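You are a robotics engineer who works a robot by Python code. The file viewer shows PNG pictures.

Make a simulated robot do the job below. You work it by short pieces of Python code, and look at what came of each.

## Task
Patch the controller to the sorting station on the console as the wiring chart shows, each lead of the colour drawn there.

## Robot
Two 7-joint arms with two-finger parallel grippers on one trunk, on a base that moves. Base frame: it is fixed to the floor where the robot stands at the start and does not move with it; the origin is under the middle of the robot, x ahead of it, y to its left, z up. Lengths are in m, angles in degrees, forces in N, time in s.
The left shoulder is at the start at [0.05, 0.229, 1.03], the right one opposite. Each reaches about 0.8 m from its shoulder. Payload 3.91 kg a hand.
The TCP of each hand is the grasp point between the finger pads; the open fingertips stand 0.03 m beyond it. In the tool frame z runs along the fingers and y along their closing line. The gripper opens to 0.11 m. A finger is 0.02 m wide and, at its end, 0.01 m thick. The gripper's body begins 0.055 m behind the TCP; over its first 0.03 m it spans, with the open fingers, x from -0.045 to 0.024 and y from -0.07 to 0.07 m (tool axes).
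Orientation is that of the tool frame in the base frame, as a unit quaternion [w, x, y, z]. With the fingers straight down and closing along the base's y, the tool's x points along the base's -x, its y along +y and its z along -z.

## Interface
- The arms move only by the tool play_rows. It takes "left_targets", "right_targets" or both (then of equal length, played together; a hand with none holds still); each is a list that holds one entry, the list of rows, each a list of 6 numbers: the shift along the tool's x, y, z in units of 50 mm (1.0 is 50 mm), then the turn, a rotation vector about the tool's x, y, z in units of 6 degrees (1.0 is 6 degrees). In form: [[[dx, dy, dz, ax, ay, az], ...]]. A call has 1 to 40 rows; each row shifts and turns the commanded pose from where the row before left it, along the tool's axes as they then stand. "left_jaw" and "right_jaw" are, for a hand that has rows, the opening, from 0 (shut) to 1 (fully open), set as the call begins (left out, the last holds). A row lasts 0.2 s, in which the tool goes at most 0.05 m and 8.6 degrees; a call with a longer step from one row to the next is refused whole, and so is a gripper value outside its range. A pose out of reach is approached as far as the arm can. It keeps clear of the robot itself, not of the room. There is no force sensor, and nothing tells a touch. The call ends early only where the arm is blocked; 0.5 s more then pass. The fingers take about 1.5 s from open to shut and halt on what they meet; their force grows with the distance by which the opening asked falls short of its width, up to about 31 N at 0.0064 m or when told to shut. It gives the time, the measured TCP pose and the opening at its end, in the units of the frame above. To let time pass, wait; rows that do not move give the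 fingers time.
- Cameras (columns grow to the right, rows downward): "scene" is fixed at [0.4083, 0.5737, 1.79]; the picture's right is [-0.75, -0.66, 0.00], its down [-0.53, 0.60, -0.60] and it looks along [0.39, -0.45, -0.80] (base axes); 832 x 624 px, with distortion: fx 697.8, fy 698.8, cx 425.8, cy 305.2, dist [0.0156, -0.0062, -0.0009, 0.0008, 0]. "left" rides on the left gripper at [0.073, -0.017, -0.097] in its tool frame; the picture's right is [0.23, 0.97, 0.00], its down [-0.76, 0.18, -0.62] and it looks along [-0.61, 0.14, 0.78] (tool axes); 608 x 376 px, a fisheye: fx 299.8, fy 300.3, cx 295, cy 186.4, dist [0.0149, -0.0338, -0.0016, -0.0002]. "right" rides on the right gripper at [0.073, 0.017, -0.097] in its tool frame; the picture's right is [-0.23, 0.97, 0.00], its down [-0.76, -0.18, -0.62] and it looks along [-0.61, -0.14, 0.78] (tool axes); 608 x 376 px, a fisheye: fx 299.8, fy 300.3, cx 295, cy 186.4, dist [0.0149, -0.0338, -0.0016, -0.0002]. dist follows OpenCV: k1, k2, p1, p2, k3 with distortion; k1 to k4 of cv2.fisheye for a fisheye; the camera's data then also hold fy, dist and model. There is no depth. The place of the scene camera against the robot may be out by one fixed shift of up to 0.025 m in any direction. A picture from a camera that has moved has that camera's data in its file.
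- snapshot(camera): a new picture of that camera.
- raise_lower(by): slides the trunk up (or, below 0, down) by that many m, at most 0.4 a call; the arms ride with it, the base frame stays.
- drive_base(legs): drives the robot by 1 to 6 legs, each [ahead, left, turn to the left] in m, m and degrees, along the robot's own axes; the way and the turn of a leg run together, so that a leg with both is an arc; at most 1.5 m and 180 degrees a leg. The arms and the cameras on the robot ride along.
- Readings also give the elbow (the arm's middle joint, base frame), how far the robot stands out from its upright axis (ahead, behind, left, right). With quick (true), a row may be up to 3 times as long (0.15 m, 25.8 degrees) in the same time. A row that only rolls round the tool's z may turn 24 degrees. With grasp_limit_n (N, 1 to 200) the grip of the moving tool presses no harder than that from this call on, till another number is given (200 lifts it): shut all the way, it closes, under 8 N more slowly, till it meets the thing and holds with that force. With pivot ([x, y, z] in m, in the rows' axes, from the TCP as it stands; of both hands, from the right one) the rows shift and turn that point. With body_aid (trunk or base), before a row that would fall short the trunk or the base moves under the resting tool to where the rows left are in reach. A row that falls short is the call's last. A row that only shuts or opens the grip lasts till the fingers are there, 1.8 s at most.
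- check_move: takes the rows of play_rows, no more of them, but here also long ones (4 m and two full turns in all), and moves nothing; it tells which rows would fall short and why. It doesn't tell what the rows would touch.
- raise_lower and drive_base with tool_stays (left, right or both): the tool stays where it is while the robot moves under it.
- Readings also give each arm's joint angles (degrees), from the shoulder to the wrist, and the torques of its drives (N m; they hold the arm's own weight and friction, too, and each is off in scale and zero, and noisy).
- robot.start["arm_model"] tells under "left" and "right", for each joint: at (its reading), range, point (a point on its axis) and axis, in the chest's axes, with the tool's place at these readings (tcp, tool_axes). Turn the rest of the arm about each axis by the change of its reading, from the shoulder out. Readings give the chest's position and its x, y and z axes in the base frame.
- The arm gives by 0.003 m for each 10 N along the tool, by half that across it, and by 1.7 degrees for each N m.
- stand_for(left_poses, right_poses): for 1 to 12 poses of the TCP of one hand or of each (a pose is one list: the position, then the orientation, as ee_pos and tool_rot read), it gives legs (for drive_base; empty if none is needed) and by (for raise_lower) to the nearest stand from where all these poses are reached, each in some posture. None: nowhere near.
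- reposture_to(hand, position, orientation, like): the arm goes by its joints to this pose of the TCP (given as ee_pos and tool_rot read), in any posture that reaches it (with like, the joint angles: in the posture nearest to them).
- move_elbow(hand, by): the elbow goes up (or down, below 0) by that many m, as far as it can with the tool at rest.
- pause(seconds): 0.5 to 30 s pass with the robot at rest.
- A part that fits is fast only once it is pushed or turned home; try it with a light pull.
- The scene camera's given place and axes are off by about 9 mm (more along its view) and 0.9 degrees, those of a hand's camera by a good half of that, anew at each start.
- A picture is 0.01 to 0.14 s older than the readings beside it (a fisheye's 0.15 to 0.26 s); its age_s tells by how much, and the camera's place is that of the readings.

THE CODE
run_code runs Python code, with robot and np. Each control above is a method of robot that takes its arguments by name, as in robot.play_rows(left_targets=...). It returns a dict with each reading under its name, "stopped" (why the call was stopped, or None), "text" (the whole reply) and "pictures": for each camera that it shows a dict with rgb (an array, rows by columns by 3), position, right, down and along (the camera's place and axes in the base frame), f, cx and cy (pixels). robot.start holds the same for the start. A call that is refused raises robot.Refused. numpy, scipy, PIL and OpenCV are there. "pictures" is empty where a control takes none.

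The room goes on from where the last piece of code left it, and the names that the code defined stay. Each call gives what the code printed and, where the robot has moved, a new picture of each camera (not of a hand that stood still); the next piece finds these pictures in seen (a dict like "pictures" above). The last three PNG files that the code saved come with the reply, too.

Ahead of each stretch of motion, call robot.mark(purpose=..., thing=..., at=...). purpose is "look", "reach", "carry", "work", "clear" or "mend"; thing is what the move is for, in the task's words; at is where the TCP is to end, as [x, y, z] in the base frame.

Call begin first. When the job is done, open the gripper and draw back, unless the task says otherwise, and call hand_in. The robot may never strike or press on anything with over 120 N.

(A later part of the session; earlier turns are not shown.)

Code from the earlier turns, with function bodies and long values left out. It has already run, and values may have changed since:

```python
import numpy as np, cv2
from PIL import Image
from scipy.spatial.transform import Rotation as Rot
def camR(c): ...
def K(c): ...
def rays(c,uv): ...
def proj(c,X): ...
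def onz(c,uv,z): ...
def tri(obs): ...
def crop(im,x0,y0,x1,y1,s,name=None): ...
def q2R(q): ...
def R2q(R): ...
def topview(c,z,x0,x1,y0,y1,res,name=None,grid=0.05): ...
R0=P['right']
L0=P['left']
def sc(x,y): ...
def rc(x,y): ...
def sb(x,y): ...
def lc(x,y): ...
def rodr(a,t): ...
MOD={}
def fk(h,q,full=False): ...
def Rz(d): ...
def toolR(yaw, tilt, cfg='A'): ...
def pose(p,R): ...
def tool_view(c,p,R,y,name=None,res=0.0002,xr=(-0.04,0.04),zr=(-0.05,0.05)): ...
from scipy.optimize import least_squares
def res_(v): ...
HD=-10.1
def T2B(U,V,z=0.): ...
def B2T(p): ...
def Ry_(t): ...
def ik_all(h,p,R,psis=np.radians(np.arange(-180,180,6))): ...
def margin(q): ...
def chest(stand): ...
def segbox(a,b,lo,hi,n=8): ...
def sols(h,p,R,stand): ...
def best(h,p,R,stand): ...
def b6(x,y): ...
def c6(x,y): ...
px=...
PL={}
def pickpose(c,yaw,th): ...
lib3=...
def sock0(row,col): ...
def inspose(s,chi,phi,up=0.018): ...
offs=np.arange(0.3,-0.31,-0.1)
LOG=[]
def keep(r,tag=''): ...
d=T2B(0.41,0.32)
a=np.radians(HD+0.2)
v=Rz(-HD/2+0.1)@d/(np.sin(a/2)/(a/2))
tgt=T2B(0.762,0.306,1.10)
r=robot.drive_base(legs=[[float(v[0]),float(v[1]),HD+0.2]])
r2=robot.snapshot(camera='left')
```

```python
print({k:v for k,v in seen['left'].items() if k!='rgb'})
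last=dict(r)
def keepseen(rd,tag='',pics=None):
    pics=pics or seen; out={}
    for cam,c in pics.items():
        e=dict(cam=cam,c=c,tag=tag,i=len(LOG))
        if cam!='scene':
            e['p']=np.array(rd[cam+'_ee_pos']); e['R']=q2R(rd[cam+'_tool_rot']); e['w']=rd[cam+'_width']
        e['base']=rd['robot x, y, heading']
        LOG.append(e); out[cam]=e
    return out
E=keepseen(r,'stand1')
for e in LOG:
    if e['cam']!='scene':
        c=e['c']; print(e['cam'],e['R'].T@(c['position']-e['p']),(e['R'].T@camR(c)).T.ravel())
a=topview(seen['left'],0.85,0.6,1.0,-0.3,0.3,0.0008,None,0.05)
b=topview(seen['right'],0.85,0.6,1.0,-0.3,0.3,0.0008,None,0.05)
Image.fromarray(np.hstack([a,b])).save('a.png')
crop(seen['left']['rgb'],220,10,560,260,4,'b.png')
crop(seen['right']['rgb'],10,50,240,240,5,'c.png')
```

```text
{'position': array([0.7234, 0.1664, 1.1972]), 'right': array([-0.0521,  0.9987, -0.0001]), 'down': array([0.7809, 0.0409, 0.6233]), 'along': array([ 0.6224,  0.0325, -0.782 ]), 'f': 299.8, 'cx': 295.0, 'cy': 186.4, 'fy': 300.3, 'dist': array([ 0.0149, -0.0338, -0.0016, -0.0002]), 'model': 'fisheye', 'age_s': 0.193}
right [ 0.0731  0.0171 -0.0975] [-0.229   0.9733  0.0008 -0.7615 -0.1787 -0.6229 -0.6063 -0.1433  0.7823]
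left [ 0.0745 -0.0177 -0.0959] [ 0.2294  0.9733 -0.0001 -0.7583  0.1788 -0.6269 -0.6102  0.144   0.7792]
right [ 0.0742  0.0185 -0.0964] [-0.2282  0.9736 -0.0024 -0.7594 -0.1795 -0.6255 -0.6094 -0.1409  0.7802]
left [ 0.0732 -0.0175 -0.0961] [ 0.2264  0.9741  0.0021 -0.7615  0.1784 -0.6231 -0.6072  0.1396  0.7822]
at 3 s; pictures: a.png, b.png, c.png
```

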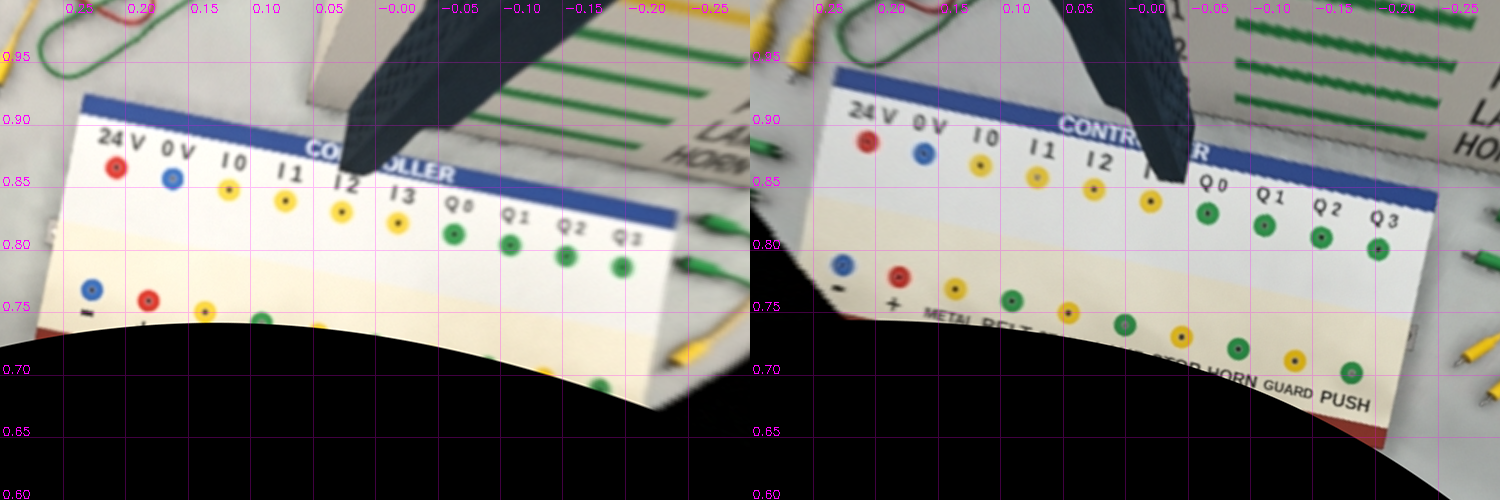

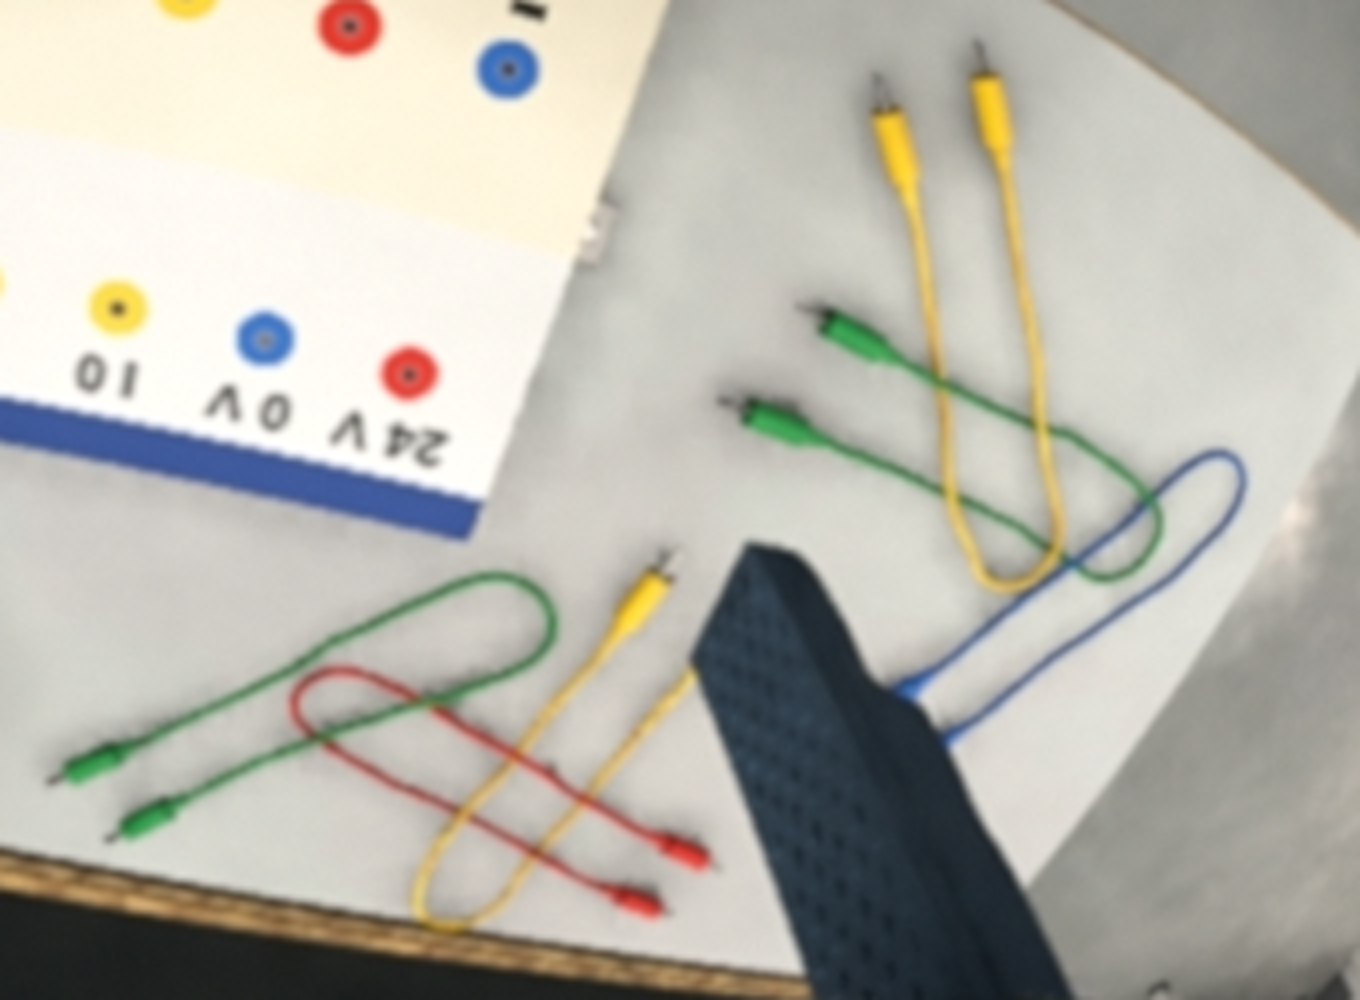

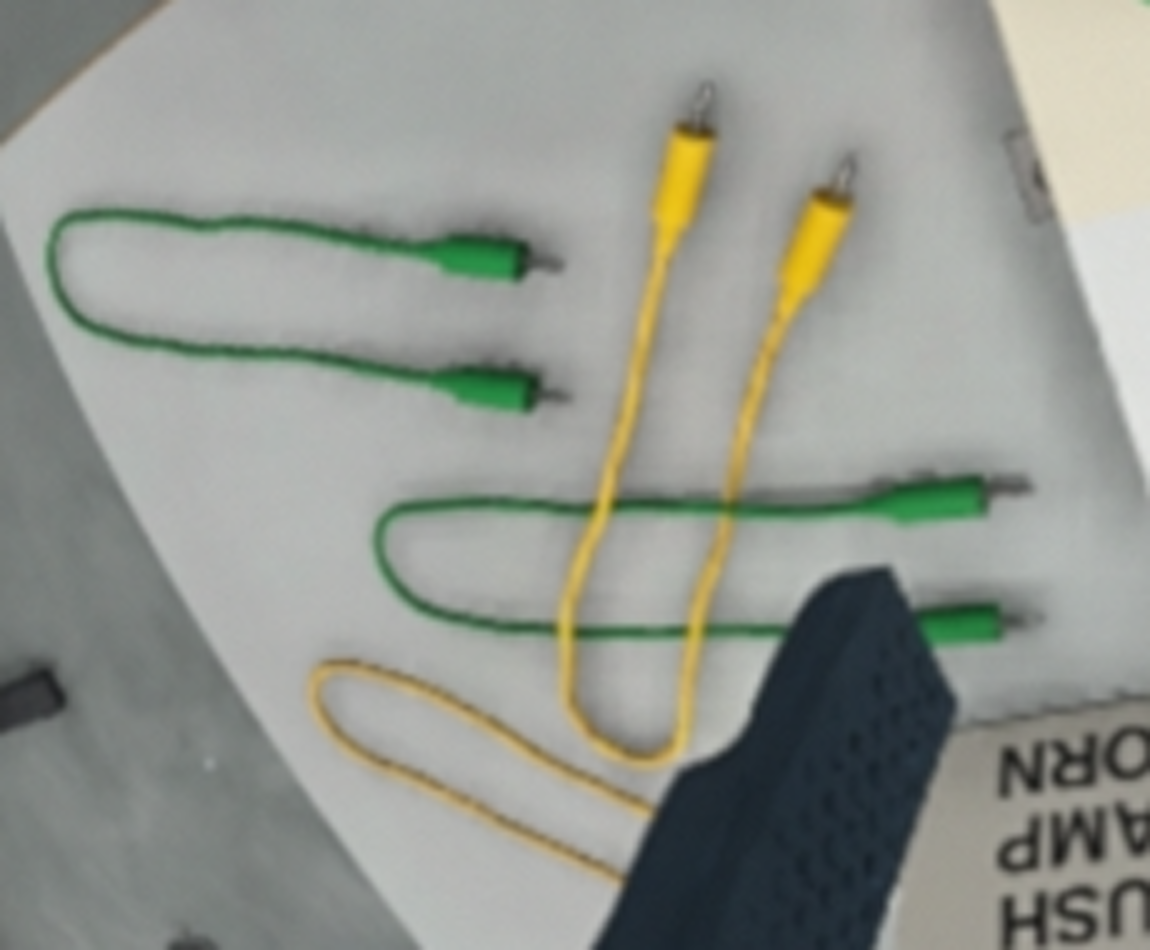

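```python
lib4=r'''
SCOL={'C':'rbyyyygggg','S':'brygygygyg'}
def colscore(img,col):
    f=img.astype(np.float32); r,g,b=f[...,0],f[...,1],f[...,2]; s=r+g+b+30
    if col=='r': return (r-(g+b)/2)/s
    if col=='b': return (b-(r+g)/2)/s
    if col=='g': return (g-(r+b)/2)/s
    return (np.minimum(r,g)-b)/s
def patch(c,P0,half,res,e1=np.array([1.,0,0]),e2=np.array([0,1.,0])):
    t=np.arange(-half,half+res/2,res); A,B=np.meshgrid(t,t,indexing='ij')
    uv=proj(c,P0+A.ravel()[:,None]*e1+B.ravel()[:,None]*e2).astype(np.float32)
    H,W=c['rgb'].shape[:2]
    inside=(uv[:,0]>=0)&(uv[:,0]<=W-1)&(uv[:,1]>=0)&(uv[:,1]<=H-1)
    o=cv2.remap(c['rgb'],uv[:,0].reshape(A.shape),uv[:,1].reshape(A.shape),cv2.INTER_CUBIC)
    return o,t,inside.reshape(A.shape)
def find_socket(c,P0,col,half=0.02,rad=0.009,dbg=False):
    from scipy import ndimage as ndi
    P0=np.array(P0,float)
    for it in range(2):
        o,t,ins=patch(c,P0,half if it==0 else 0.0135,0.00025)
        f=o.astype(np.float32); r,g,b=f[...,0],f[...,1],f[...,2]
        s=colscore(o,col)
        hi=np.percentile(s,93); lo=np.percentile(s[ins],25) if ins.any() else 0
        if hi-lo<0.06: return None
        m=ndi.binary_fill_holes(s>lo+(hi-lo)*0.42); lab,n=ndi.label(m)
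        if n==0: return None
        bestk=None
        for k in range(1,n+1):
            mk=lab==k; ar=mk.sum()*0.00025**2
            if not 0.6<ar/(np.pi*rad**2)<1.5: continue
            ii,jj=np.nonzero(mk); cx,cy=t[ii].mean(),t[jj].mean()
            if bestk is None or np.hypot(cx,cy)<bestk[0]: bestk=(np.hypot(cx,cy),cx,cy,mk,ar)
        if bestk is None: return None
        _,cx,cy,mk,ar=bestk; P0=P0+np.array([cx,cy,0])
    if not ins[ndi.binary_dilation(mk,iterations=3)].all(): return None
    cnt=max(cv2.findContours(mk.astype(np.uint8),cv2.RETR_EXTERNAL,cv2.CHAIN_APPROX_NONE)[0],key=len)[:,0,:]
    rr=np.hypot(t[cnt[:,1]]-cx,t[cnt[:,0]]-cy)
    if rr.std()>0.0006: return None
    return proj(c,P0)[0],P0,np.sqrt(ar/np.pi),rr.std()
def sockpos(cp,row,col):
    x,y,z,yaw,pitch,gap=cp
    return np.array([x,y,z])+Rz(yaw)@np.array([gap/2 if row=='C' else -gap/2,(4.5-col)*pitch,0])
'''
open('lib4.py','w').write(lib4); exec(lib4)
CP=np.array([0.8025,0.0045,0.85,-10.1,0.047,0.102])
def detect(e,cp,c=None,skip=(),half=0.02):
    c=c or e['c']; out={}
    for row in 'CS':
        for col in range(10):
            if (row,col) in skip: continue
            f=find_socket(c,sockpos(cp,row,col),SCOL[row][col],half)
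            if f is not None: out[(row,col)]=f
    e['socks']={k:v[0] for k,v in out.items()}
    return out
print([(e['i'],e['cam'],e['tag']) for e in LOG])
for e,cp in((LOG[0],CP),(E['left'],[0.777,0.012,0.85,-11,0.046,0.1]),(E['right'],[0.794,0.010,0.85,-12,0.0465,0.1])):
    o=detect(e,cp); print(e['cam'],len(o),np.mean([v[2] for v in o.values()]))
    for k,v in o.items(): print('   ',k,v[0],v[1],round(v[2],4),round(v[3],5))
def stretch(im,g=0.6): return np.clip(255*(im/255.)**g,0,255).astype(np.uint8)
a=[crop(stretch(L0['rgb']),140,80,200,140,8),crop(stretch(L0['rgb']),380,130,440,190,8),crop(stretch(R0['rgb']),155,150,215,210,8),crop(stretch(R0['rgb']),390,105,450,165,8)]
b=[crop(stretch(seen['left']['rgb']),140,80,200,140,8),crop(stretch(seen['left']['rgb']),380,130,440,190,8),crop(stretch(seen['right']['rgb']),155,150,215,210,8),crop(stretch(seen['right']['rgb']),390,105,450,165,8)]
Image.fromarray(np.vstack([np.hstack(a[:2]),np.hstack(b[:2])])).save('a.png')
Image.fromarray(np.vstack([np.hstack(a[2:]),np.hstack(b[2:])])).save('b.png')
```

```text
[(0, 'scene', 'start'), (1, 'right', 'start'), (2, 'left', 'start'), (3, 'scene', 'stand1'), (4, 'right', 'stand1'), (5, 'left', 'stand1')]
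scene 20 0.0090083236856788
    ('C', 0) [352.1824 355.6505] [0.8901 0.2034 0.85  ] 0.0089 0.00014
    ('C', 1) [376.0294 340.3342] [0.8818 0.1572 0.85  ] 0.0089 0.00013
    ('C', 2) [399.1746 325.5511] [0.8735 0.1111 0.85  ] 0.0093 0.00011
    ('C', 3) [421.6584 311.0397] [0.8653 0.0648 0.85  ] 0.0093 0.00015
    ('C', 4) [443.4735 297.0405] [0.857  0.0185 0.85  ] 0.0093 0.00013
    ('C', 5) [464.5491 283.4513] [ 0.8488 -0.0276  0.85  ] 0.0093 0.00015
    ('C', 6) [485.181  270.2672] [ 0.8404 -0.0738  0.85  ] 0.0088 0.00018
    ('C', 7) [505.1645 257.3695] [ 0.8322 -0.1201  0.85  ] 0.0088 0.00017
    ('C', 8) [524.655  244.8062] [ 0.824  -0.1664  0.85  ] 0.0089 0.00014
    ('C', 9) [543.5324 232.6982] [ 0.8157 -0.2125  0.85  ] 0.0086 0.00017
    ('S', 0) [390.582  400.0332] [0.7898 0.2213 0.85  ] 0.009 0.00012
    ('S', 1) [414.856  383.3533] [0.7815 0.1752 0.85  ] 0.0089 0.0001
    ('S', 2) [438.3523 367.1221] [0.7733 0.129  0.85  ] 0.0092 0.0001
    ('S', 3) [461.2138 351.4559] [0.7649 0.0827 0.85  ] 0.009 0.00014
    ('S', 4) [483.3233 336.1763] [0.7567 0.0364 0.85  ] 0.0092 0.0001
    ('S', 5) [504.7413 321.5164] [ 0.7484 -0.0097  0.85  ] 0.0088 0.00012
    ('S', 6) [525.6231 307.1394] [ 0.7401 -0.056   0.85  ] 0.0092 0.00015
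    ('S', 7) [545.8851 293.2819] [ 0.7317 -0.1022  0.85  ] 0.0088 0.00017
    ('S', 8) [565.5399 279.6959] [ 0.7235 -0.1486  0.85  ] 0.0093 0.00011
    ('S', 9) [584.577  266.6061] [ 0.7153 -0.1946  0.85  ] 0.0087 0.00013
left 12 0.008454099146268408
    ('C', 0) [321.8676 102.9433] [0.866  0.2072 0.85  ] 0.0085 0.00012
    ('C', 1) [285.8155  94.3912] [0.8572 0.1621 0.85  ] 0.0086 0.00012
    ('C', 2) [249.0597  86.5482] [0.8483 0.1171 0.85  ] 0.0089 0.00012
    ('C', 3) [212.6208  79.7019] [0.8394 0.072  0.85  ] 0.0089 0.00015
    ('C', 4) [177.6415  74.1431] [0.8307 0.0269 0.85  ] 0.0089 9e-05
    ('C', 5) [145.15  69.7 ] [ 0.8218 -0.018   0.85  ] 0.0088 0.00011
    ('C', 6) [115.563   66.4986] [ 0.8129 -0.0629  0.85  ] 0.0082 0.00012
    ('C', 7) [89.2099 64.3657] [ 0.804  -0.1078  0.85  ] 0.0081 9e-05
    ('C', 8) [66.1873 63.158 ] [ 0.7952 -0.1526  0.85  ] 0.008 0.0001
    ('C', 9) [46.2658 62.6769] [ 0.7864 -0.1974  0.85  ] 0.0076 0.00011
    ('S', 0) [346.5219  26.9044] [0.7684 0.2267 0.85  ] 0.0085 0.00011
    ('S', 1) [307.0039  16.0036] [0.7596 0.1815 0.85  ] 0.0084 9e-05
right 20 0.008674615533788954
    ('C', 0) [560.0925  94.5259] [0.8868 0.206  0.85  ] 0.0083 0.00013
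    ('C', 1) [540.7785  94.8356] [0.8772 0.1609 0.85  ] 0.0086 0.0001
    ('C', 2) [517.9474  95.7655] [0.8677 0.1157 0.85  ] 0.0091 0.00013
    ('C', 3) [491.2099  97.3822] [0.8582 0.0704 0.85  ] 0.0091 0.00016
    ('C', 4) [460.4435  99.9216] [0.8486 0.025  0.85  ] 0.0091 0.00011
    ('C', 5) [425.8498 103.4712] [ 0.839  -0.0204  0.85  ] 0.009 0.00012
    ('C', 6) [387.858  108.2032] [ 0.8295 -0.0659  0.85  ] 0.0086 0.0001
    ('C', 7) [347.6239 113.9858] [ 0.8199 -0.1114  0.85  ] 0.0085 0.00012
    ('C', 8) [306.6261 120.5742] [ 0.8102 -0.1568  0.85  ] 0.0085 0.00014
    ('C', 9) [266.3583 128.0535] [ 0.8008 -0.2023  0.85  ] 0.0085 0.00012
    ('S', 0) [564.7741  29.0873] [0.7881 0.2258 0.85  ] 0.0084 0.00014
    ('S', 1) [545.4244  24.876 ] [0.7786 0.1808 0.85  ] 0.0084 0.00012
    ('S', 2) [522.1332  21.019 ] [0.769  0.1358 0.85  ] 0.009 0.00012
    ('S', 3) [494.0924  18.0572] [0.7595 0.0906 0.85  ] 0.0085 0.0001
    ('S', 4) [461.028   16.3987] [0.7499 0.0454 0.85  ] 0.0088 9e-05
    ('S', 5) [423.0568  16.5652] [0.7403 0.0003 0.85  ] 0.0085 9e-05
    ('S', 6) [380.5357  19.1075] [ 0.7307 -0.045   0.85  ] 0.0089 9e-05
    ('S', 7) [334.9696  24.3267] [ 0.7211 -0.0904  0.85  ] 0.0085 8e-05
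    ('S', 8) [288.4776  32.1651] [ 0.7115 -0.1357  0.85  ] 0.0088 9e-05
    ('S', 9) [243.0387  42.1783] [ 0.7019 -0.181   0.85  ] 0.0085 9e-05
at 3 s; pictures: a.png, b.png
```

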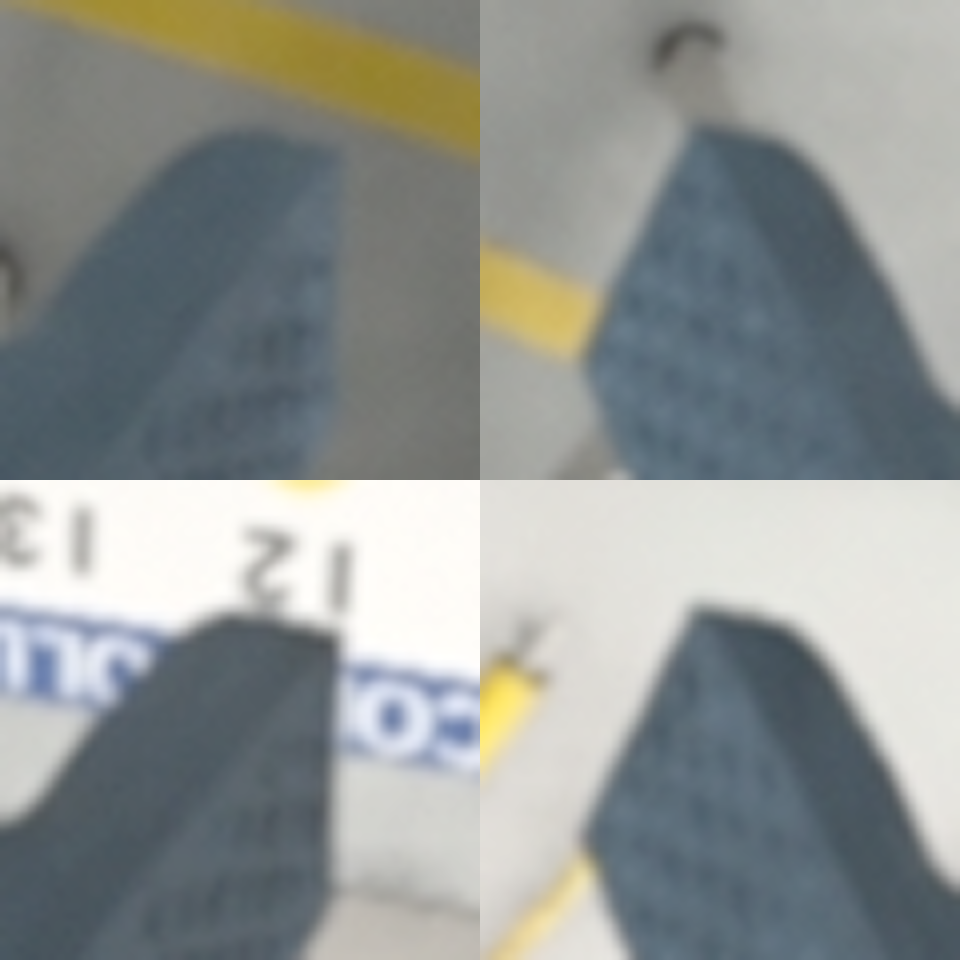

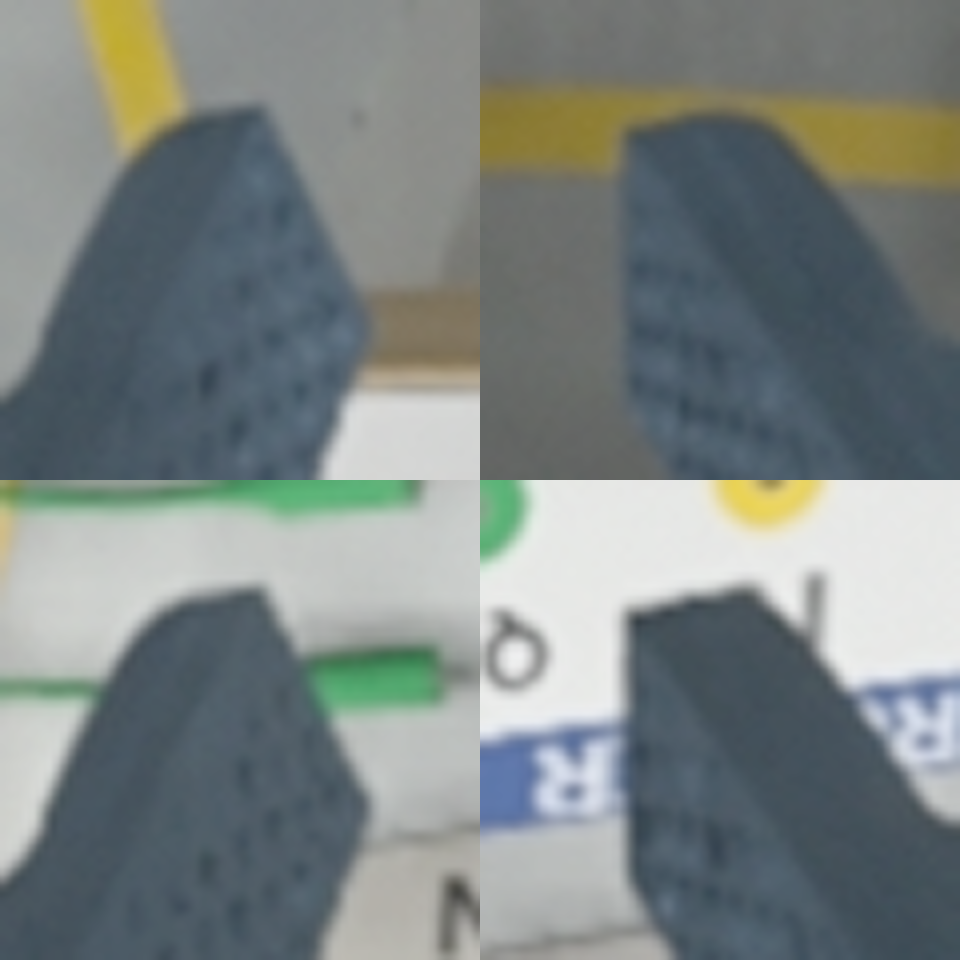

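```python
lib5=r'''
def orth(M):
    U_,_,V_=np.linalg.svd(M); return U_@V_
NOM={'left':(np.array([0.0735,-0.0175,-0.0965]),orth(np.array([[0.2283,0.9736,0],[-0.7603,0.1786,-0.6245],[-0.6082,0.1422,0.781]]).T)),
     'right':(np.array([0.0735,0.0175,-0.0965]),orth(np.array([[-0.2283,0.9736,0],[-0.7603,-0.1786,-0.6245],[-0.6082,-0.1422,0.781]]).T))}
def rv(v): return Rot.from_rotvec(v).as_matrix()
def mk(c,pos,R):
    d=dict(c); d['position']=pos; d['right'],d['down'],d['along']=R[:,0],R[:,1],R[:,2]; return d
def toolpose(e,wc=0.5):
    # blend of the reading and of the pose that the picture's data imply
    t0,R0_=NOM[e['cam']]; Rc=orth(camR(e['c']))@R0_.T; pc=e['c']['position']-Rc@t0
    if 'p' not in e: return pc,Rc
    return (1-wc)*e['p']+wc*pc, e['R']@rv(wc*Rot.from_matrix(e['R'].T@Rc).as_rotvec())
def mount(h,cal=None):
    d=(cal or CAL)[h]; t0,R0_=NOM[h]; return t0+d[:3],rv(d[3:])@R0_
def cam_at(e,p,R,cal=None):
    t,Rm=mount(e['cam'],cal); return mk(e['c'],p+R@t,R@Rm)
def cam_tool(e,cal=None): return cam_at(e,np.zeros(3),np.eye(3),cal)
def ccam(e,cal=None,dp=None):
    cal=cal or CAL
    if e['cam']=='scene':
        d=cal['scene']; return mk(e['c'],e['c']['position']+d[:3],rv(d[3:])@orth(camR(e['c'])))
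    p,R=toolpose(e)
    if dp is None: dp=e.get('dp',np.zeros(6))
    return cam_at(e,p+dp[:3],rv(dp[3:])@R,cal)
def bundle(es,verbose=True,sp=0.0005,sr=0.0015):
    global CAL,CP,TIP,XP
    hs=[e for e in es if e['cam']!='scene']
    names=sorted({k for e in es for k in e.get('pts',{})})
    for k in names:
        if k not in XP: XP[k]=tri([(ccam(e),e['pts'][k]) for e in es if k in e.get('pts',{})])[0]
    x0=np.concatenate([CAL['scene'],CAL['left'],CAL['right'],CP,TIP]+[e.get('dp',np.zeros(6)) for e in hs]+[XP[k] for k in names])
    def un(x):
        cal=dict(scene=x[0:6],left=x[6:12],right=x[12:18]); o=27+6*len(hs)
        return cal,x[18:24],x[24:27],x[27:o].reshape(-1,6),{k:x[o+3*i:o+3*i+3] for i,k in enumerate(names)}
    def f(x,parts=False):
        cal,cp,tip,dps,xp=un(x); r=[]; info=[]
        r+=[cal['scene'][:3]/0.015,cal['scene'][3:]/0.012]
        for h in('left','right'): r+=[cal[h][:3]/0.005,cal[h][3:]/0.008]
        r+=[(tip-np.array([0.03,0.01,0]))/np.array([0.003,0.0005,0.001])]
        j=0; SP={(a,b):sockpos(cp,a,b) for a in'CS' for b in range(10)}
        for e in es:
            dp=None
            if e['cam']!='scene': dp=dps[j]; j+=1; r+=[dp[:3]/sp,dp[3:]/sr]
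            c=ccam(e,cal,dp)
            if e.get('socks'):
                ks=list(e['socks']); d=proj(c,[SP[k] for k in ks])-np.array([e['socks'][k] for k in ks]); r.append(d.ravel()/0.15); info.append((e['i'],e['cam'],'s',len(ks),np.sqrt((d**2).mean())))
            if e.get('pts'):
                ks=list(e['pts']); d=proj(c,[xp[k] for k in ks])-np.array([e['pts'][k] for k in ks]); r.append(d.ravel()/0.5); info.append((e['i'],e['cam'],'p',len(ks),np.sqrt((d**2).mean())))
            if e.get('tips'):
                ct=cam_tool(e,cal); ks=list(e['tips'])
                d=proj(ct,[(tip[2]+sx*tip[1],sy*e['w']/2,tip[0]) for sx,sy in ks])-np.array([e['tips'][k] for k in ks]); r.append(d.ravel()/0.4); info.append((e['i'],e['cam'],'t',len(ks),np.sqrt((d**2).mean())))
        return info if parts else np.concatenate(r)
    s=least_squares(f,x0,x_scale=np.r_[np.full(21,0.001),0.1,np.full(len(x0)-22,0.001)],loss='soft_l1',f_scale=2.)
    CAL,CP,TIP,dps,xp=un(s.x); XP.update(xp)
    for e,d in zip(hs,dps): e['dp']=d
    sd=np.sqrt(np.diag(np.linalg.inv(s.jac.T@s.jac)))
    if verbose:
        for i,k in enumerate(('scene','left','right')): print(k,CAL[k][:3]*1000,np.degrees(CAL[k][3:]),'sd',np.round(sd[6*i:6*i+3]*1000,2),np.round(np.degrees(sd[6*i+3:6*i+6]),2))
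        print('CP',CP,'sd',sd[18:24],'TIP',TIP,sd[24:27])
        if verbose>1:
            for t in f(s.x,True): print('  ',t[:4],round(t[4],2),end=';')
            print()
            print('dp rms',np.sqrt((dps[:,:3]**2).mean())*1000,np.degrees(np.sqrt((dps[:,3:]**2).mean())))
    return s
'''
open('lib5.py','w').write(lib5); exec(lib5)
CAL=dict(scene=np.zeros(6),left=np.zeros(6),right=np.zeros(6)); TIP=np.array([0.03,0.01,0.]); XP={}
E['left']['tips']={(1,-1):(182.1,98.3),(-1,-1):(181.2,131.7),(1,1):(406.7,144.8),(-1,1):(392.2,173.9)}
E['right']['tips']={(1,-1):(187.4,162.4),(-1,-1):(201.2,190.6),(1,1):(407.6,120.4),(-1,1):(408.2,154.6)}
o=detect(LOG[1],[0.794,0.010,0.85,-12,0.0465,0.1]); print(o.keys())
BA=[LOG[0],LOG[1],E['left'],E['right']]
s=bundle(BA,2)
```

```text
dict_keys([('S', 1)])
scene [ -0.8976   5.3533 -18.1196] [-0.0308 -0.0262 -0.9101] sd [2.81 2.11 3.31] [0.09 0.12 0.11]
left [-4.9526  2.2018  0.9633] [ 0.193  -0.5559  0.0426] sd [1.11 0.36 2.4 ] [0.11 0.23 0.11]
right [ 3.0532 -2.2522  2.3623] [-0.2355  0.4357 -0.9661] sd [1.01 0.28 2.4 ] [0.08 0.12 0.09]
CP [  0.7864   0.0131   0.8488 -11.047    0.0462   0.1001] sd [0.0012 0.0004 0.0026 0.1003 0.0001 0.0003] TIP [ 0.0281  0.0094 -0.    ] [0.0024 0.0001 0.001 ]
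   (0, 'scene', 's', 20) 0.03;   (1, 'right', 's', 1) 0.02;   (5, 'left', 's', 12) 0.05;   (5, 'left', 't', 4) 0.36;   (4, 'right', 's', 20) 0.05;   (4, 'right', 't', 4) 0.28;
dp rms 0.08685471001683402 0.019169695680675895
at 3 s; pictures: none, as the robot has not moved
```

```python
lib6=r'''
from scipy.spatial.transform import Slerp
def ang(Ra,Rb): return np.degrees(Rot.from_matrix(Ra.T@Rb).magnitude())
def dense(wps,v=0.04,w=7.0,sub=10):
    """wps: list of (p,R[,speed factor]); returns dense samples, sub per row"""
    Ps=[np.array(wps[0][0],float)];Qs=[Rot.from_matrix(wps[0][1]).as_quat()]
    for a,b in zip(wps[:-1],wps[1:]):
        k=b[2] if len(b)>2 else 1.
        n=max(1,int(round(sub*max(np.linalg.norm(b[0]-a[0])/v,ang(a[1],b[1])/w)/k)))
        t=np.arange(1,n+1)/n
        Ps+=list(a[0]+t[:,None]*(b[0]-a[0])); Qs+=list(Slerp([0,1],Rot.from_matrix([a[1],b[1]]))(t).as_quat())
    Ps=np.array(Ps);Qs=np.array(Qs)
    for i in range(1,len(Qs)):
        if Qs[i]@Qs[i-1]<0: Qs[i]*=-1
    return Ps,Qs
def smooth(Ps,Qs,win):
    if win<2: return Ps,Qs
    k=np.ones(win)/win
    f=lambda A:np.stack([np.convolve(np.r_[np.full(win-1,A[0,j]),A[:,j],np.full(win-1,A[-1,j])],k,'valid') for j in range(A.shape[1])],1)
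    return f(Ps),f(Qs)
def sample(Ps,Qs,n):
    t=np.linspace(0,len(Ps)-1,n+1); ix=np.arange(len(Ps))
    f=lambda A:np.stack([np.interp(t,ix,A[:,j]) for j in range(A.shape[1])],1)
    return f(Ps),Rot.from_quat(f(Qs)).as_matrix()
def path(wps,n=None,v=0.04,w=7.0,win=20):
    Ps,Qs=smooth(*dense(wps,v,w),win)
    n0=max(1,int(np.ceil((len(Ps)-1)/10)))
    return sample(Ps,Qs,max(n0,n or 0))
def torows(Ps,Rs):
    rows=[]
    for i in range(len(Ps)-1):
        d=Rs[i].T@(Ps[i+1]-Ps[i])/0.05; a=np.degrees(Rot.from_matrix(Rs[i].T@Rs[i+1]).as_rotvec())/6
        rows.append([round(float(x),6) for x in np.r_[d,a]])
    return rows
def dp_path(h,poses,stands,q0=None,maxstep=16,mwant=25):
    layers=[]
    for (p,R),stn in zip(poses,stands):
        q,el,ps,m,clr=sols(h,p,R,stn); ok=clr>0.0
        if not ok.any(): return dict(fail=len(layers),why='no ik' if len(q)==0 else 'clearance')
        layers.append((q[ok],m[ok],clr[ok],ps[ok]))
    pen=lambda L:(np.maximum(mwant-L[1],0)/5)**2+(np.maximum(0.05-L[2],0)/0.01)**2
    cost=pen(layers[0])
    if q0 is not None:
        d=np.abs(layers[0][0]-q0).max(1); cost=cost+np.where(d<max(12,d.min()+1),d,1e9)
    back=[]
    for i in range(1,len(layers)):
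        D=np.abs(layers[i][0][:,None]-layers[i-1][0][None]); C=cost[None]+np.where(D.max(2)<maxstep,((D/4)**2).sum(2)*0.15,np.where(D.max(2)<45,((D/4)**2).sum(2)*1.0,1e9))
        back.append(C.argmin(1)); cost=C.min(1)+pen(layers[i])
        if cost.min()>1e8: return dict(fail=i,why='no continuous way')
    j=cost.argmin(); tot=cost[j]; js=[j]
    for b in back[::-1]: j=b[j]; js.append(j)
    js=js[::-1]
    return dict(fail=None,cost=tot,q=np.array([L[0][j] for L,j in zip(layers,js)]),m=np.array([L[1][j] for L,j in zip(layers,js)]),clr=np.array([L[2][j] for L,j in zip(layers,js)]),psi=np.array([L[3][j] for L,j in zip(layers,js)]))
def TR(yawT,tilt,cfg): return toolR(yawT+HD,tilt,cfg)
def stand_now(): return (np.array(last['chest position']),orth(np.array(last['chest axes']).T))
def rd(h,r=None):
    r=r or last; return np.array(r[h+'_ee_pos']),q2R(r[h+'_tool_rot'])
CMD={}
def sync(h): CMD[h]=rd(h)
def brief(r,hs=('left','right')):
    print('t',r.get('clock'),'stopped',r['stopped'])
    for h in hs:
        p,R=rd(h,r); dp=p-CMD[h][0]; dr=np.degrees(Rot.from_matrix(R@CMD[h][1].T).as_rotvec())
        print(' ',h,'T',B2T(p),'err mm(T)',np.round(B2T(dp)*1000,1),'deg',np.round(B2T(dr),2),'w',r[h+'_width'],'q',r[h+'_joint angles'])
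def plan(L=None,R=None,n=None,**kw):
    w={h:[CMD[h]]+list(x) for h,x in(('left',L),('right',R)) if x}
    n=max([len(path(x,**kw)[0])-1 for x in w.values()]+[n or 0])
    return {h:path(x,n,**kw) for h,x in w.items()}
def check(pl,show=True):
    a={h+'_targets':[torows(*pl[h])[:40]] for h in pl}
    c=robot.check_move(**a)
    if show: print('check:',c['text'])
    return c
def play(pl,lj=None,rj=None,quiet=False,**kw):
    global last
    rows={h:torows(*pl[h]) for h in pl}; n=len(next(iter(rows.values())))
    for i in range(0,n,40):
        a={h+'_targets':[rows[h][i:i+40]] for h in pl}
        if lj is not None: a['left_jaw']=float(lj)
        if rj is not None: a['right_jaw']=float(rj)
        r=robot.play_rows(**a,**kw); last=dict(r)
        for h in pl: CMD[h]=(pl[h][0][min(i+40,n)],pl[h][1][min(i+40,n)])
        if r['stopped']: print(r['text']); break
    if not quiet: brief(r,list(pl))
    return r
'''
open('lib6.py','w').write(lib6); exec(lib6)
cs=ccam(LOG[0]); cl=ccam(E['left']); cr=ccam(E['right'])
def l4(x,y): return (220+(x+.5)/4-.5,10+(y+.5)/4-.5)
def r5(x,y): return (10+(x+.5)/5-.5,50+(y+.5)/5-.5)
mid=lambda t:np.mean(t,0)
for k,j,c,uv in [('yLn',0,cl,l4(894,146)),('yLn',1,cl,l4(992,108)),('gLn',0,cl,l4(775,421)),('gLn',1,cl,l4(850,337)),('red',0,cl,l4(642,901)),('red',1,cl,l4(687,851)),('gR2',1,cr,r5(485,258)),('gR2',0,cr,r5(497,389)),('yR1',1,cr,r5(685,172)),('yR1',0,cr,r5(816,240))]:
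    X,e_=tri([(cs,mid(px[k][j])),(c,uv)]); print(k,j,B2T(X),np.round(e_[0]*1000,1))
print(B2T(sockpos(CP,'C',0)),B2T(sockpos(CP,'S',0)),B2T(sockpos(CP,'C',9)))
```

```text
yLn 0 [0.7092 0.5055 0.8041] 0.2
yLn 1 [0.6805 0.5366 0.8056] 0.3
gLn 0 [0.8241 0.5049 0.8038] 0.3
gLn 1 [0.7826 0.5194 0.8035] 0.3
red 0 [1.0783 0.5564 0.8081] 0.4
red 1 [1.0412 0.5649 0.8061] 0.1
gR2 1 [ 0.7391 -0.2754  0.8038] 0.3
gR2 0 [ 0.7774 -0.2929  0.8037] 0.1
yR1 1 [ 0.7365 -0.1981  0.8109] 0.3
yR1 0 [ 0.7663 -0.1722  0.8065] 0.1
[0.8254 0.3577 0.8488] [0.7253 0.3593 0.8488] [ 0.8185 -0.0577  0.8488]
at 3 s; pictures: none, as the robot has not moved
```

```python
ZAX=0.8055
def plug_from_scene(k,j,z=None):
    A,B=onz(ccam(LOG[0]),list(px[k][j]),z or ZAX); return (A+B)/2,np.degrees(np.arctan2(*(A-B)[[1,0]]))
def gpoint(th,hgt=0.0058,t=0.0045):
    th=np.radians(th); a=np.array([np.cos(th),0,np.sin(th)]); up=np.array([np.sin(th),0,-np.cos(th)])
    return np.array([TIP[2]-TIP[1],0,TIP[0]])+hgt*up+t*a,a
def pickpose(c,yaw,th=50,**k):
    R=toolR(yaw,th,'up'); return c-R@gpoint(th,**k)[0],R
UP=np.array([0,0,1.])
sync('left');sync('right')
c,yaw=plug_from_scene('red',1); print(B2T(c),yaw-HD)
pg,Rg=pickpose(c,yaw)
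hov=(pg+0.07*UP-0.01*Rg[:,2],Rg)
pl=plan(L=[hov])
print(len(pl['left'][0]))
S1=stand_now()
d=dp_path('left',list(zip(*pl['left'])),[S1]*len(pl['left'][0]),np.array(last['left_joint angles']))
print(d if d['fail'] is not None else np.c_[d['q'],d['m'],d['clr']*1000,d['psi']].round(0))
check(pl)
q,el,ps,m,clr=sols('left',pg,Rg,S1); print(np.c_[q,m,clr*1000,ps].round(0))
```

```text
[1.0415 0.5648 0.8055] 73.19125806622604
20
{'fail': 10, 'why': 'no continuous way'}
check: left hand would fall short: row 10, 11, 12, 13, 14, 15, 16, 17, 18, 19 (row 10: joint 6, 7 at its end (1 is at the shoulder); short by 0.02 m and 6.0 degrees; another posture of the arm reaches the last pose; with body_aid the robot looks for a place from which the rows are in reach)
[[  55.  -23.   13.   53.  -73.  -91. -110.    0.  -35.  -24.]
 [  55.  -20.    8.   53.  -68.  -93. -109.    3.  -23.  -18.]
 [  54.  -18.    2.   53.  -62.  -96. -108.    5.  -17.  -12.]
 [  54.  -15.   -3.   53.  -57.  -98. -107.    8.  -13.   -6.]
 [  55.  -12.   -9.   53.  -51. -100. -105.   11.   -9.    0.]
 [  55.  -10.  -14.   53.  -45. -102. -103.   13.   -5.    6.]
 [  56.   -7.  -19.   53.  -40. -104. -101.   11.   -2.   12.]
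 [  57.   -5.  -25.   53.  -34. -106.  -99.    9.    1.   18.]
 [  58.   -3.  -30.   53.  -28. -107.  -97.    8.    5.   24.]
 [  60.   -0.  -35.   53.  -21. -108.  -94.    7.    8.   30.]
 [  61.    2.  -41.   53.  -15. -109.  -91.    6.   12.   36.]
 [  63.    4.  -46.   53.   -9. -110.  -89.    5.   15.   42.]
 [  65.    5.  -52.   53.   -3. -110.  -86.    5.   18.   48.]
 [  67.    7.  -57.   53.    4. -110.  -83.    5.   22.   54.]
 [  69.    8.  -63.   53.   10. -110.  -80.    5.   25.   60.]
 [  72.    9.  -69.   53.   16. -109.  -77.    6.   28.   66.]
 [  74.   10.  -75.   53.   23. -108.  -75.    7.   31.   72.]
 [  77.   11.  -80.   53.   29. -107.  -72.    8.   34.   78.]
 [  80.   11.  -86.   53.   35. -106.  -70.    9.   37.   84.]
 [  82.   11.  -92.   53.   41. -104.  -67.   11.   39.   90.]
 [  85.   11.  -98.   53.   46. -102.  -65.   13.   41.   96.]
 [  88.   10. -104.   53.   52. -100.  -64.   15.   42.  102.]
 [  90.    9. -110.   53.   58.  -98.  -62.   17.   43.  108.]
 [  93.    8. -116.   53.   63.  -95.  -61.   20.   44.  114.]
 [  95.    7. -121.   53.   69.  -93.  -60.   22.   45.  120.]
 [  97.    6. -127.   53.   74.  -90.  -59.   20.   45.  126.]
 [  99.    4. -133.   53.   79.  -88.  -58.   14.   46.  132.]
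 [ 101.    2. -138.   53.   85.  -85.  -58.    9.   46.  138.]
 [ 103.    0. -143.   53.   90.  -82.  -58.    4.   46.  144.]
 [  55.  -23.   13.   53.  107.   91.   70.    0.  -35.  -24.]
 [  55.  -20.    8.   53.  112.   93.   71.    3.  -23.  -18.]
 [  54.  -18.    2.   53.  118.   96.   72.    5.  -17.  -12.]
 [  54.  -15.   -3.   53.  123.   98.   73.    8.  -13.   -6.]
 [  55.  -12.   -9.   53.  129.  100.   75.   11.   -9.    0.]
 [  55.  -10.  -14.   53.  135.  102.   77.   13.   -5.    6.]
 [  56.   -7.  -19.   53.  140.  104.   79.   11.   -2.   12.]
 [  57.   -5.  -25.   53.  146.  106.   81.    9.    1.   18.]
 [  58.   -3.  -30.   53.  152.  107.   83.    8.    5.   24.]
 [  60.   -0.  -35.   53.  159.  108.   86.    5.    8.   30.]
 [  72.    9.  -69.   53. -164.  109.  103.    0.   28.   66.]
 [  74.   10.  -75.   53. -157.  108.  105.    7.   31.   72.]
 [  77.   11.  -80.   53. -151.  107.  108.    8.   34.   78.]
 [  80.   11.  -86.   53. -145.  106.  110.    9.   37.   84.]
 [  82.   11.  -92.   53. -139.  104.  113.   11.   39.   90.]
 [  85.   11.  -98.   53. -134.  102.  115.   13.   41.   96.]
 [  88.   10. -104.   53. -128.  100.  116.   15.   42.  102.]
 [  90.    9. -110.   53. -122.   98.  118.   17.   43.  108.]
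 [  93.    8. -116.   53. -117.   95.  119.   20.   44.  114.]
 [  95.    7. -121.   53. -111.   93.  120.   22.   45.  120.]
 [  97.    6. -127.   53. -106.   90.  121.   20.   45.  126.]
 [  99.    4. -133.   53. -101.   88.  122.   14.   46.  132.]
 [ 101.    2. -138.   53.  -95.   85.  122.    9.   46.  138.]
 [ 103.    0. -143.   53.  -90.   82.  122.    4.   46.  144.]]
at 3 s; pictures: scene
```

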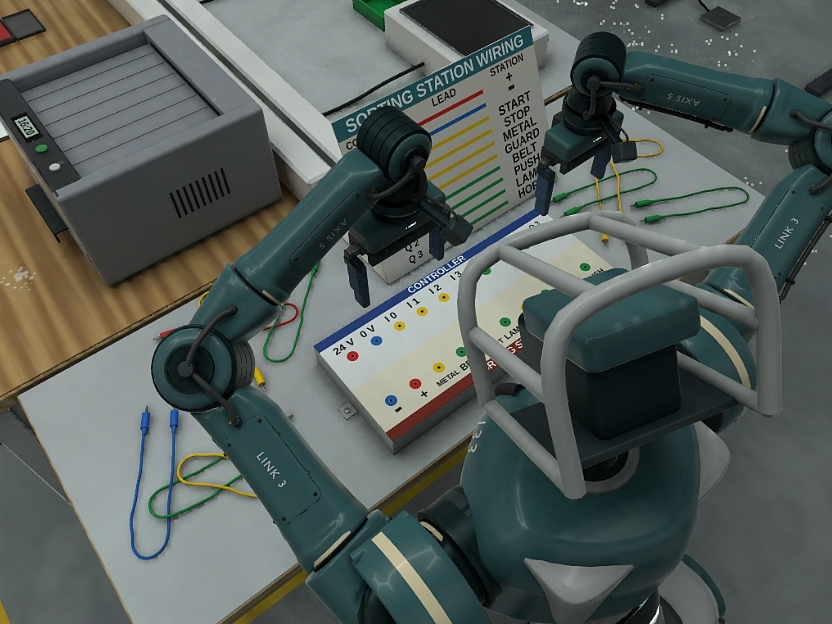

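```python
def branches(h,p,R,stn):
    q,el,ps,m,clr=sols(h,p,R,stn); out=[]
    for sgn in(1,-1):
        ok=(clr>0.02)&(np.sign(q[:,5])==sgn)
        if ok.any():
            i=np.argmax(np.where(ok,m,-9)); out.append('%s m%d psi%d'%(q[i].round().astype(int),m[i],ps[i]))
        else: out.append('none')
    return ' | '.join(out)
for k in PL:
    h='left' if 'R' not in k else 'right'
    c,yaw=plug_from_scene(k,1)
    stn=(0.405,0.32 if h=='left' else 0.05,0,1.05 if k in('red','gLf','yR2','yLf') else 1.2)
    if k=='yLf': stn=(0.46,0.25,0,1.1)
    print(k,round(yaw-HD),branches(h,*pickpose(c,yaw),stn))
def inspose(s,chi,phi=40,up=0.0135):
    R=TR(chi,phi,'dn'); return s+UP*up-R@gpoint(90-phi)[0],R
stn=(0.405,0.32,0,1.25)
for chi in(-30,-50,-70):
    print('L S1',chi,branches('left',*inspose(sockpos(CP,'S',1),chi),stn))
    print('L hang',chi,branches('left',*inspose(T2B(0.78,0.40,1.30),chi),stn))
for chi in(60,80):
    print('R C0',chi,branches('right',*inspose(sockpos(CP,'C',0),chi),stn))
    print('R catch',chi,branches('right',*inspose(T2B(0.80,0.36,0.94),chi),stn))
```

```text
blue -29 [  16   57  -38   94 -113   26  -13] m50 psi78 | [  5  16  13  94  49 -64 135] m37 psi18
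gLn -100 [ 38  60 -67  91 -60  60 -95] m52 psi90 | [ 30  58 -56  91 115 -64  87] m49 psi84
yLn -140 [  67   57 -107   94  -55   72 -121] m39 psi108 | [  67   57 -107   94  125  -72   59] m38 psi108
red 73 [  93    7 -122   52 -112   92  121] m23 psi119 | [  93    7 -122   52   68  -92  -59] m23 psi119
yLf 167 [ 90 -17 140  41  28 106 157] m6 psi-138 | [  90  -17  140   41 -152 -106  -23] m6 psi-138
gLf -47 none | none
gR1 78 [ 19  53 -37  89 -76  58 -77] m55 psi72 | [ 19  53 -37  89 104 -58 103] m55 psi72
yR1 139 [  73   52 -113   78  -47   79 -131] m33 psi114 | [  67   53 -104   78  128  -82   52] m33 psi108
gR2 64 [ -17   85  -30  104  -29   31 -110] m40 psi119 | [-26  39  19 104  92 -72 101] m40 psi59
yR2 49 [ 49  64 -51  81 -70  52 -51] m63 psi78 | [ 56  66 -62  81 116 -48 127] m45 psi84
L S1 -30 none | [ 18  28 -75 126  -6 -77  52] m18 psi36
L hang -30 [ 113   42  -61  125  -84   93 -122] m18 psi84 | [113  42 -61 125  96 -93  58] m18 psi84
L S1 -50 none | [  1  25 -50 126  12 -66   8] m17 psi24
L hang -50 [ 103   46  -53  122  -78   89 -146] m21 psi72 | [103  46 -53 122 102 -89  34] m21 psi72
L S1 -70 [  -3   18  -35  122 -147   73  152] m16 psi18 | [ -6  14 -31 122  31 -76 -33] m21 psi12
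L hang -70 [-17 135  48 115 -27  52 156] m12 psi119 | [104  49 -58 115 115 -82   7] m28 psi72
R C0 60 [  56   31  -93  106 -143   42 -151] m20 psi78 | [ 18  17 -46 106  32 -65 -10] m38 psi29
R catch 60 [  64   33  -90  121 -137   54 -145] m23 psi78 | [ 13   5 -34 121  26 -89 -15] m23 psi12
R C0 80 [  19   12  -37   98 -133   75  139] m31 psi24 | [ 32  24 -57  98  58 -60 -29] m45 psi48
R catch 80 [  20    8  -32  113 -135   91  148] m23 psi18 | [ 26  16 -40 113  51 -84 -25] m30 psi29
at 3 s; pictures: none, as the robot has not moved
```

```python
HANDPTS=np.array([[x,y,z] for x in(-0.01,0.01) for y in(-0.065,0.065) for z in(0.03,)]+[[x,y,z] for x in(-0.045,0.024) for y in(-0.07,0.07) for z in(-0.055,-0.085)]+[[0.095,y,z] for y in(-0.035,0.035) for z in(-0.08,-0.115)]+[[x,y,-0.19] for x,y in((0.055,0),(-0.055,0),(0,0.055),(0,-0.055))])
cs=ccam(LOG[0])
bl,br=onz(cs,[(388.6,284),(557.3,180.5)],0.798); e_=(br-bl)/np.linalg.norm(br-bl); n_=np.array([-e_[1],e_[0],0])
s=least_squares(lambda v:(proj(cs,[bl+n_*v[0]+UP*v[1],br+n_*v[0]+UP*v[1]])-np.array([(331,123),(530,26)])).ravel(),[0.1,0.3])
print('chart',B2T(bl),B2T(br),s.x, 'foot',B2T(onz(cs,[(337.5,233)],0.798)))
CH=np.array([bl+(br-bl)*a+(n_*s.x[0]+UP*s.x[1])*b for a in np.linspace(0,1,44) for b in np.linspace(0,1,31)])
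print('table',B2T(onz(cs,[(18,397),(776,206),(590,83),(232,612),(130,623)],0.798)))
def jsim(h,q0,q1,stn=None):
    c,Rc=stn or stand_now()
    for t in np.linspace(0,1,11):
        q=np.array(q0)*(1-t)+np.array(q1)*t; p,R,ps,_=fk(h,q,True); p=c+Rc@p;R=Rc@R
        H=HANDPTS@R.T+p
        print(round(t,1),B2T(p),'dir',B2T(R[:,2]).round(2),'elbow',B2T(c+Rc@ps[3]).round(2),'minz %.3f chart %.3f'%(H[:,2].min(),np.linalg.norm(H[:,None]-CH[None],axis=2).min()))
hov=(pg+0.09*UP-0.01*Rg[:,2],Rg)
q,el,ps,m,clr=sols('left',*hov,S1); i=np.argmax(np.where((q[:,5]<0)&(clr>0.03),m,-9)); qL=q[i]; print(qL,m[i])
jsim('left',last['left_joint angles'],qL)
```

```text
chart [0.9352 0.2037 0.798 ] [ 0.9291 -0.2173  0.798 ] [0.1276 0.2741] foot [[1.0929 0.2034 0.798 ]]
table [[ 1.1269  0.7941  0.798 ]
 [ 0.6109 -0.4905  0.798 ]
 [ 1.1034 -0.5017  0.798 ]
 [ 0.6329  0.6956  0.798 ]
 [ 0.7054  0.8041  0.798 ]]
[ 107.029     6.6537 -124.3246   55.5449   77.7073  -96.7017  -64.1666] 18.298252018002074
0.0 [0.7563 0.3078 1.1002] dir [ 0. -0. -1.] elbow [0.74 0.58 1.16] minz 1.070 chart 0.271
0.1 [0.737  0.2424 1.0912] dir [-0.26 -0.31 -0.92] elbow [0.74 0.57 1.15] minz 1.042 chart 0.268
0.2 [0.7377 0.1822 1.1089] dir [-0.41 -0.6  -0.69] elbow [0.74 0.57 1.15] minz 1.053 chart 0.248
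0.3 [0.7751 0.1356 1.1393] dir [-0.36 -0.85 -0.38] elbow [0.74 0.57 1.14] minz 1.089 chart 0.204
0.4 [0.8509 0.1142 1.1622] dir [-0.1  -0.99 -0.12] elbow [0.75 0.57 1.14] minz 1.105 chart 0.146
0.5 [0.9502 0.1287 1.1607] dir [ 0.29 -0.96  0.02] elbow [0.75 0.57 1.13] minz 1.102 chart 0.075
0.6 [1.0468 0.1828 1.1284] dir [ 0.68 -0.73 -0.01] elbow [0.75 0.57 1.13] minz 1.068 chart 0.057
0.7 [1.1133 0.2694 1.0715] dir [ 0.92 -0.36 -0.18] elbow [0.75 0.57 1.12] minz 1.012 chart 0.031
0.8 [1.1318 0.3718 1.006 ] dir [ 0.91  0.08 -0.4 ] elbow [0.75 0.57 1.12] minz 0.959 chart 0.081
0.9 [1.1004 0.4678 0.9509] dir [ 0.65  0.48 -0.58] elbow [0.75 0.57 1.11] minz 0.909 chart 0.146
1.0 [1.0334 0.5384 0.9214] dir [ 0.22  0.73 -0.64] elbow [0.75 0.57 1.11] minz 0.894 chart 0.169
at 3 s; pictures: none, as the robot has not moved
```

```python
def jclear(h,q0,q1,stn=None):
    c,Rc=stn or stand_now(); o=[];L=0;pp=None
    for t in np.linspace(0,1,21):
        q=np.array(q0)*(1-t)+np.array(q1)*t; p,R=fk(h,q); p=c+Rc@p;R=Rc@R
        H=HANDPTS@R.T+p; o.append((H[:,2].min(),np.linalg.norm(H[:,None]-CH[None],axis=2).min()))
        if pp is not None: L+=np.linalg.norm(p-pp)
        pp=p
    return np.min(o,0),L
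for pT,yw,tl in[((1.0,0.56,1.02),73,50),((0.98,0.60,1.02),60,55),((0.97,0.60,1.0),73,50),((0.95,0.62,1.02),55,55),((1.0,0.6,1.05),50,60)]:
    p=T2B(*pT);R=TR(yw,tl,'up')
    q,el,ps,m,clr=sols('left',p,R,S1); ok=(q[:,5]<0)&(clr>0.03)
    if not ok.any(): print(pT,'none'); continue
    i=np.argmax(np.where(ok,m,-9)); print(pT,yw,tl,q[i].round(),m[i].round(),jclear('left',last['left_joint angles'],q[i]))
```

```text
(1.0, 0.56, 1.02) 73 50 [ 123.   12. -128.   67.   86. -100.  -67.] 15.0 (array([0.9928, 0.0811]), np.float64(0.9531826632579651))
(0.98, 0.6, 1.02) 60 55 [ 127.   25. -127.   88.   73.  -95.  -68.] 20.0 (array([0.9946, 0.0961]), np.float64(0.9061826266737544))
(0.97, 0.6, 1.0) 73 50 [ 127.   20. -132.   81.   86.  -97.  -61.] 15.0 (array([0.9728, 0.0707]), np.float64(0.9469661903826878))
(0.95, 0.62, 1.02) 55 55 [ 129.   35. -124.  100.   68.  -96.  -69.] 19.0 (array([0.9946, 0.1227]), np.float64(0.8799996695327226))
(1.0, 0.6, 1.05) 50 60 [ 126.   29. -121.   90.   63.  -93.  -77.] 22.0 (array([1.0264, 0.1221]), np.float64(0.876868981760764))
at 3 s; pictures: none, as the robot has not moved
```

```python
p=T2B(0.98,0.60,1.02);R=TR(60,55,'up')
robot.mark(purpose='reach',thing='red lead',at=[float(x) for x in pg])
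r=robot.reposture_to(hand='left',position=[float(x) for x in p],orientation=R2q(R),like=[127,25,-127,88,73,-95,-68])
last=dict(r); CMD['left']=(p,R); brief(r)
```

```text
t 8.4 stopped None
  left T [0.9795 0.6006 1.0198] err mm(T) [-0.5  0.6 -0.2] deg [0.14 0.04 0.05] w 0.1103 q [127.0, 25.2, -126.7, 88.1, 73.1, -95.3, -68.0]
  right T [ 0.7527 -0.0092  1.0565] err mm(T) [ 0.9  1.1 -0.2] deg [0. 0. 0.] w 0.11 q [-7.6, 123.0, 30.5, 110.3, -52.0, 95.9, -146.5]
at 8 s; pictures: scene, left
```

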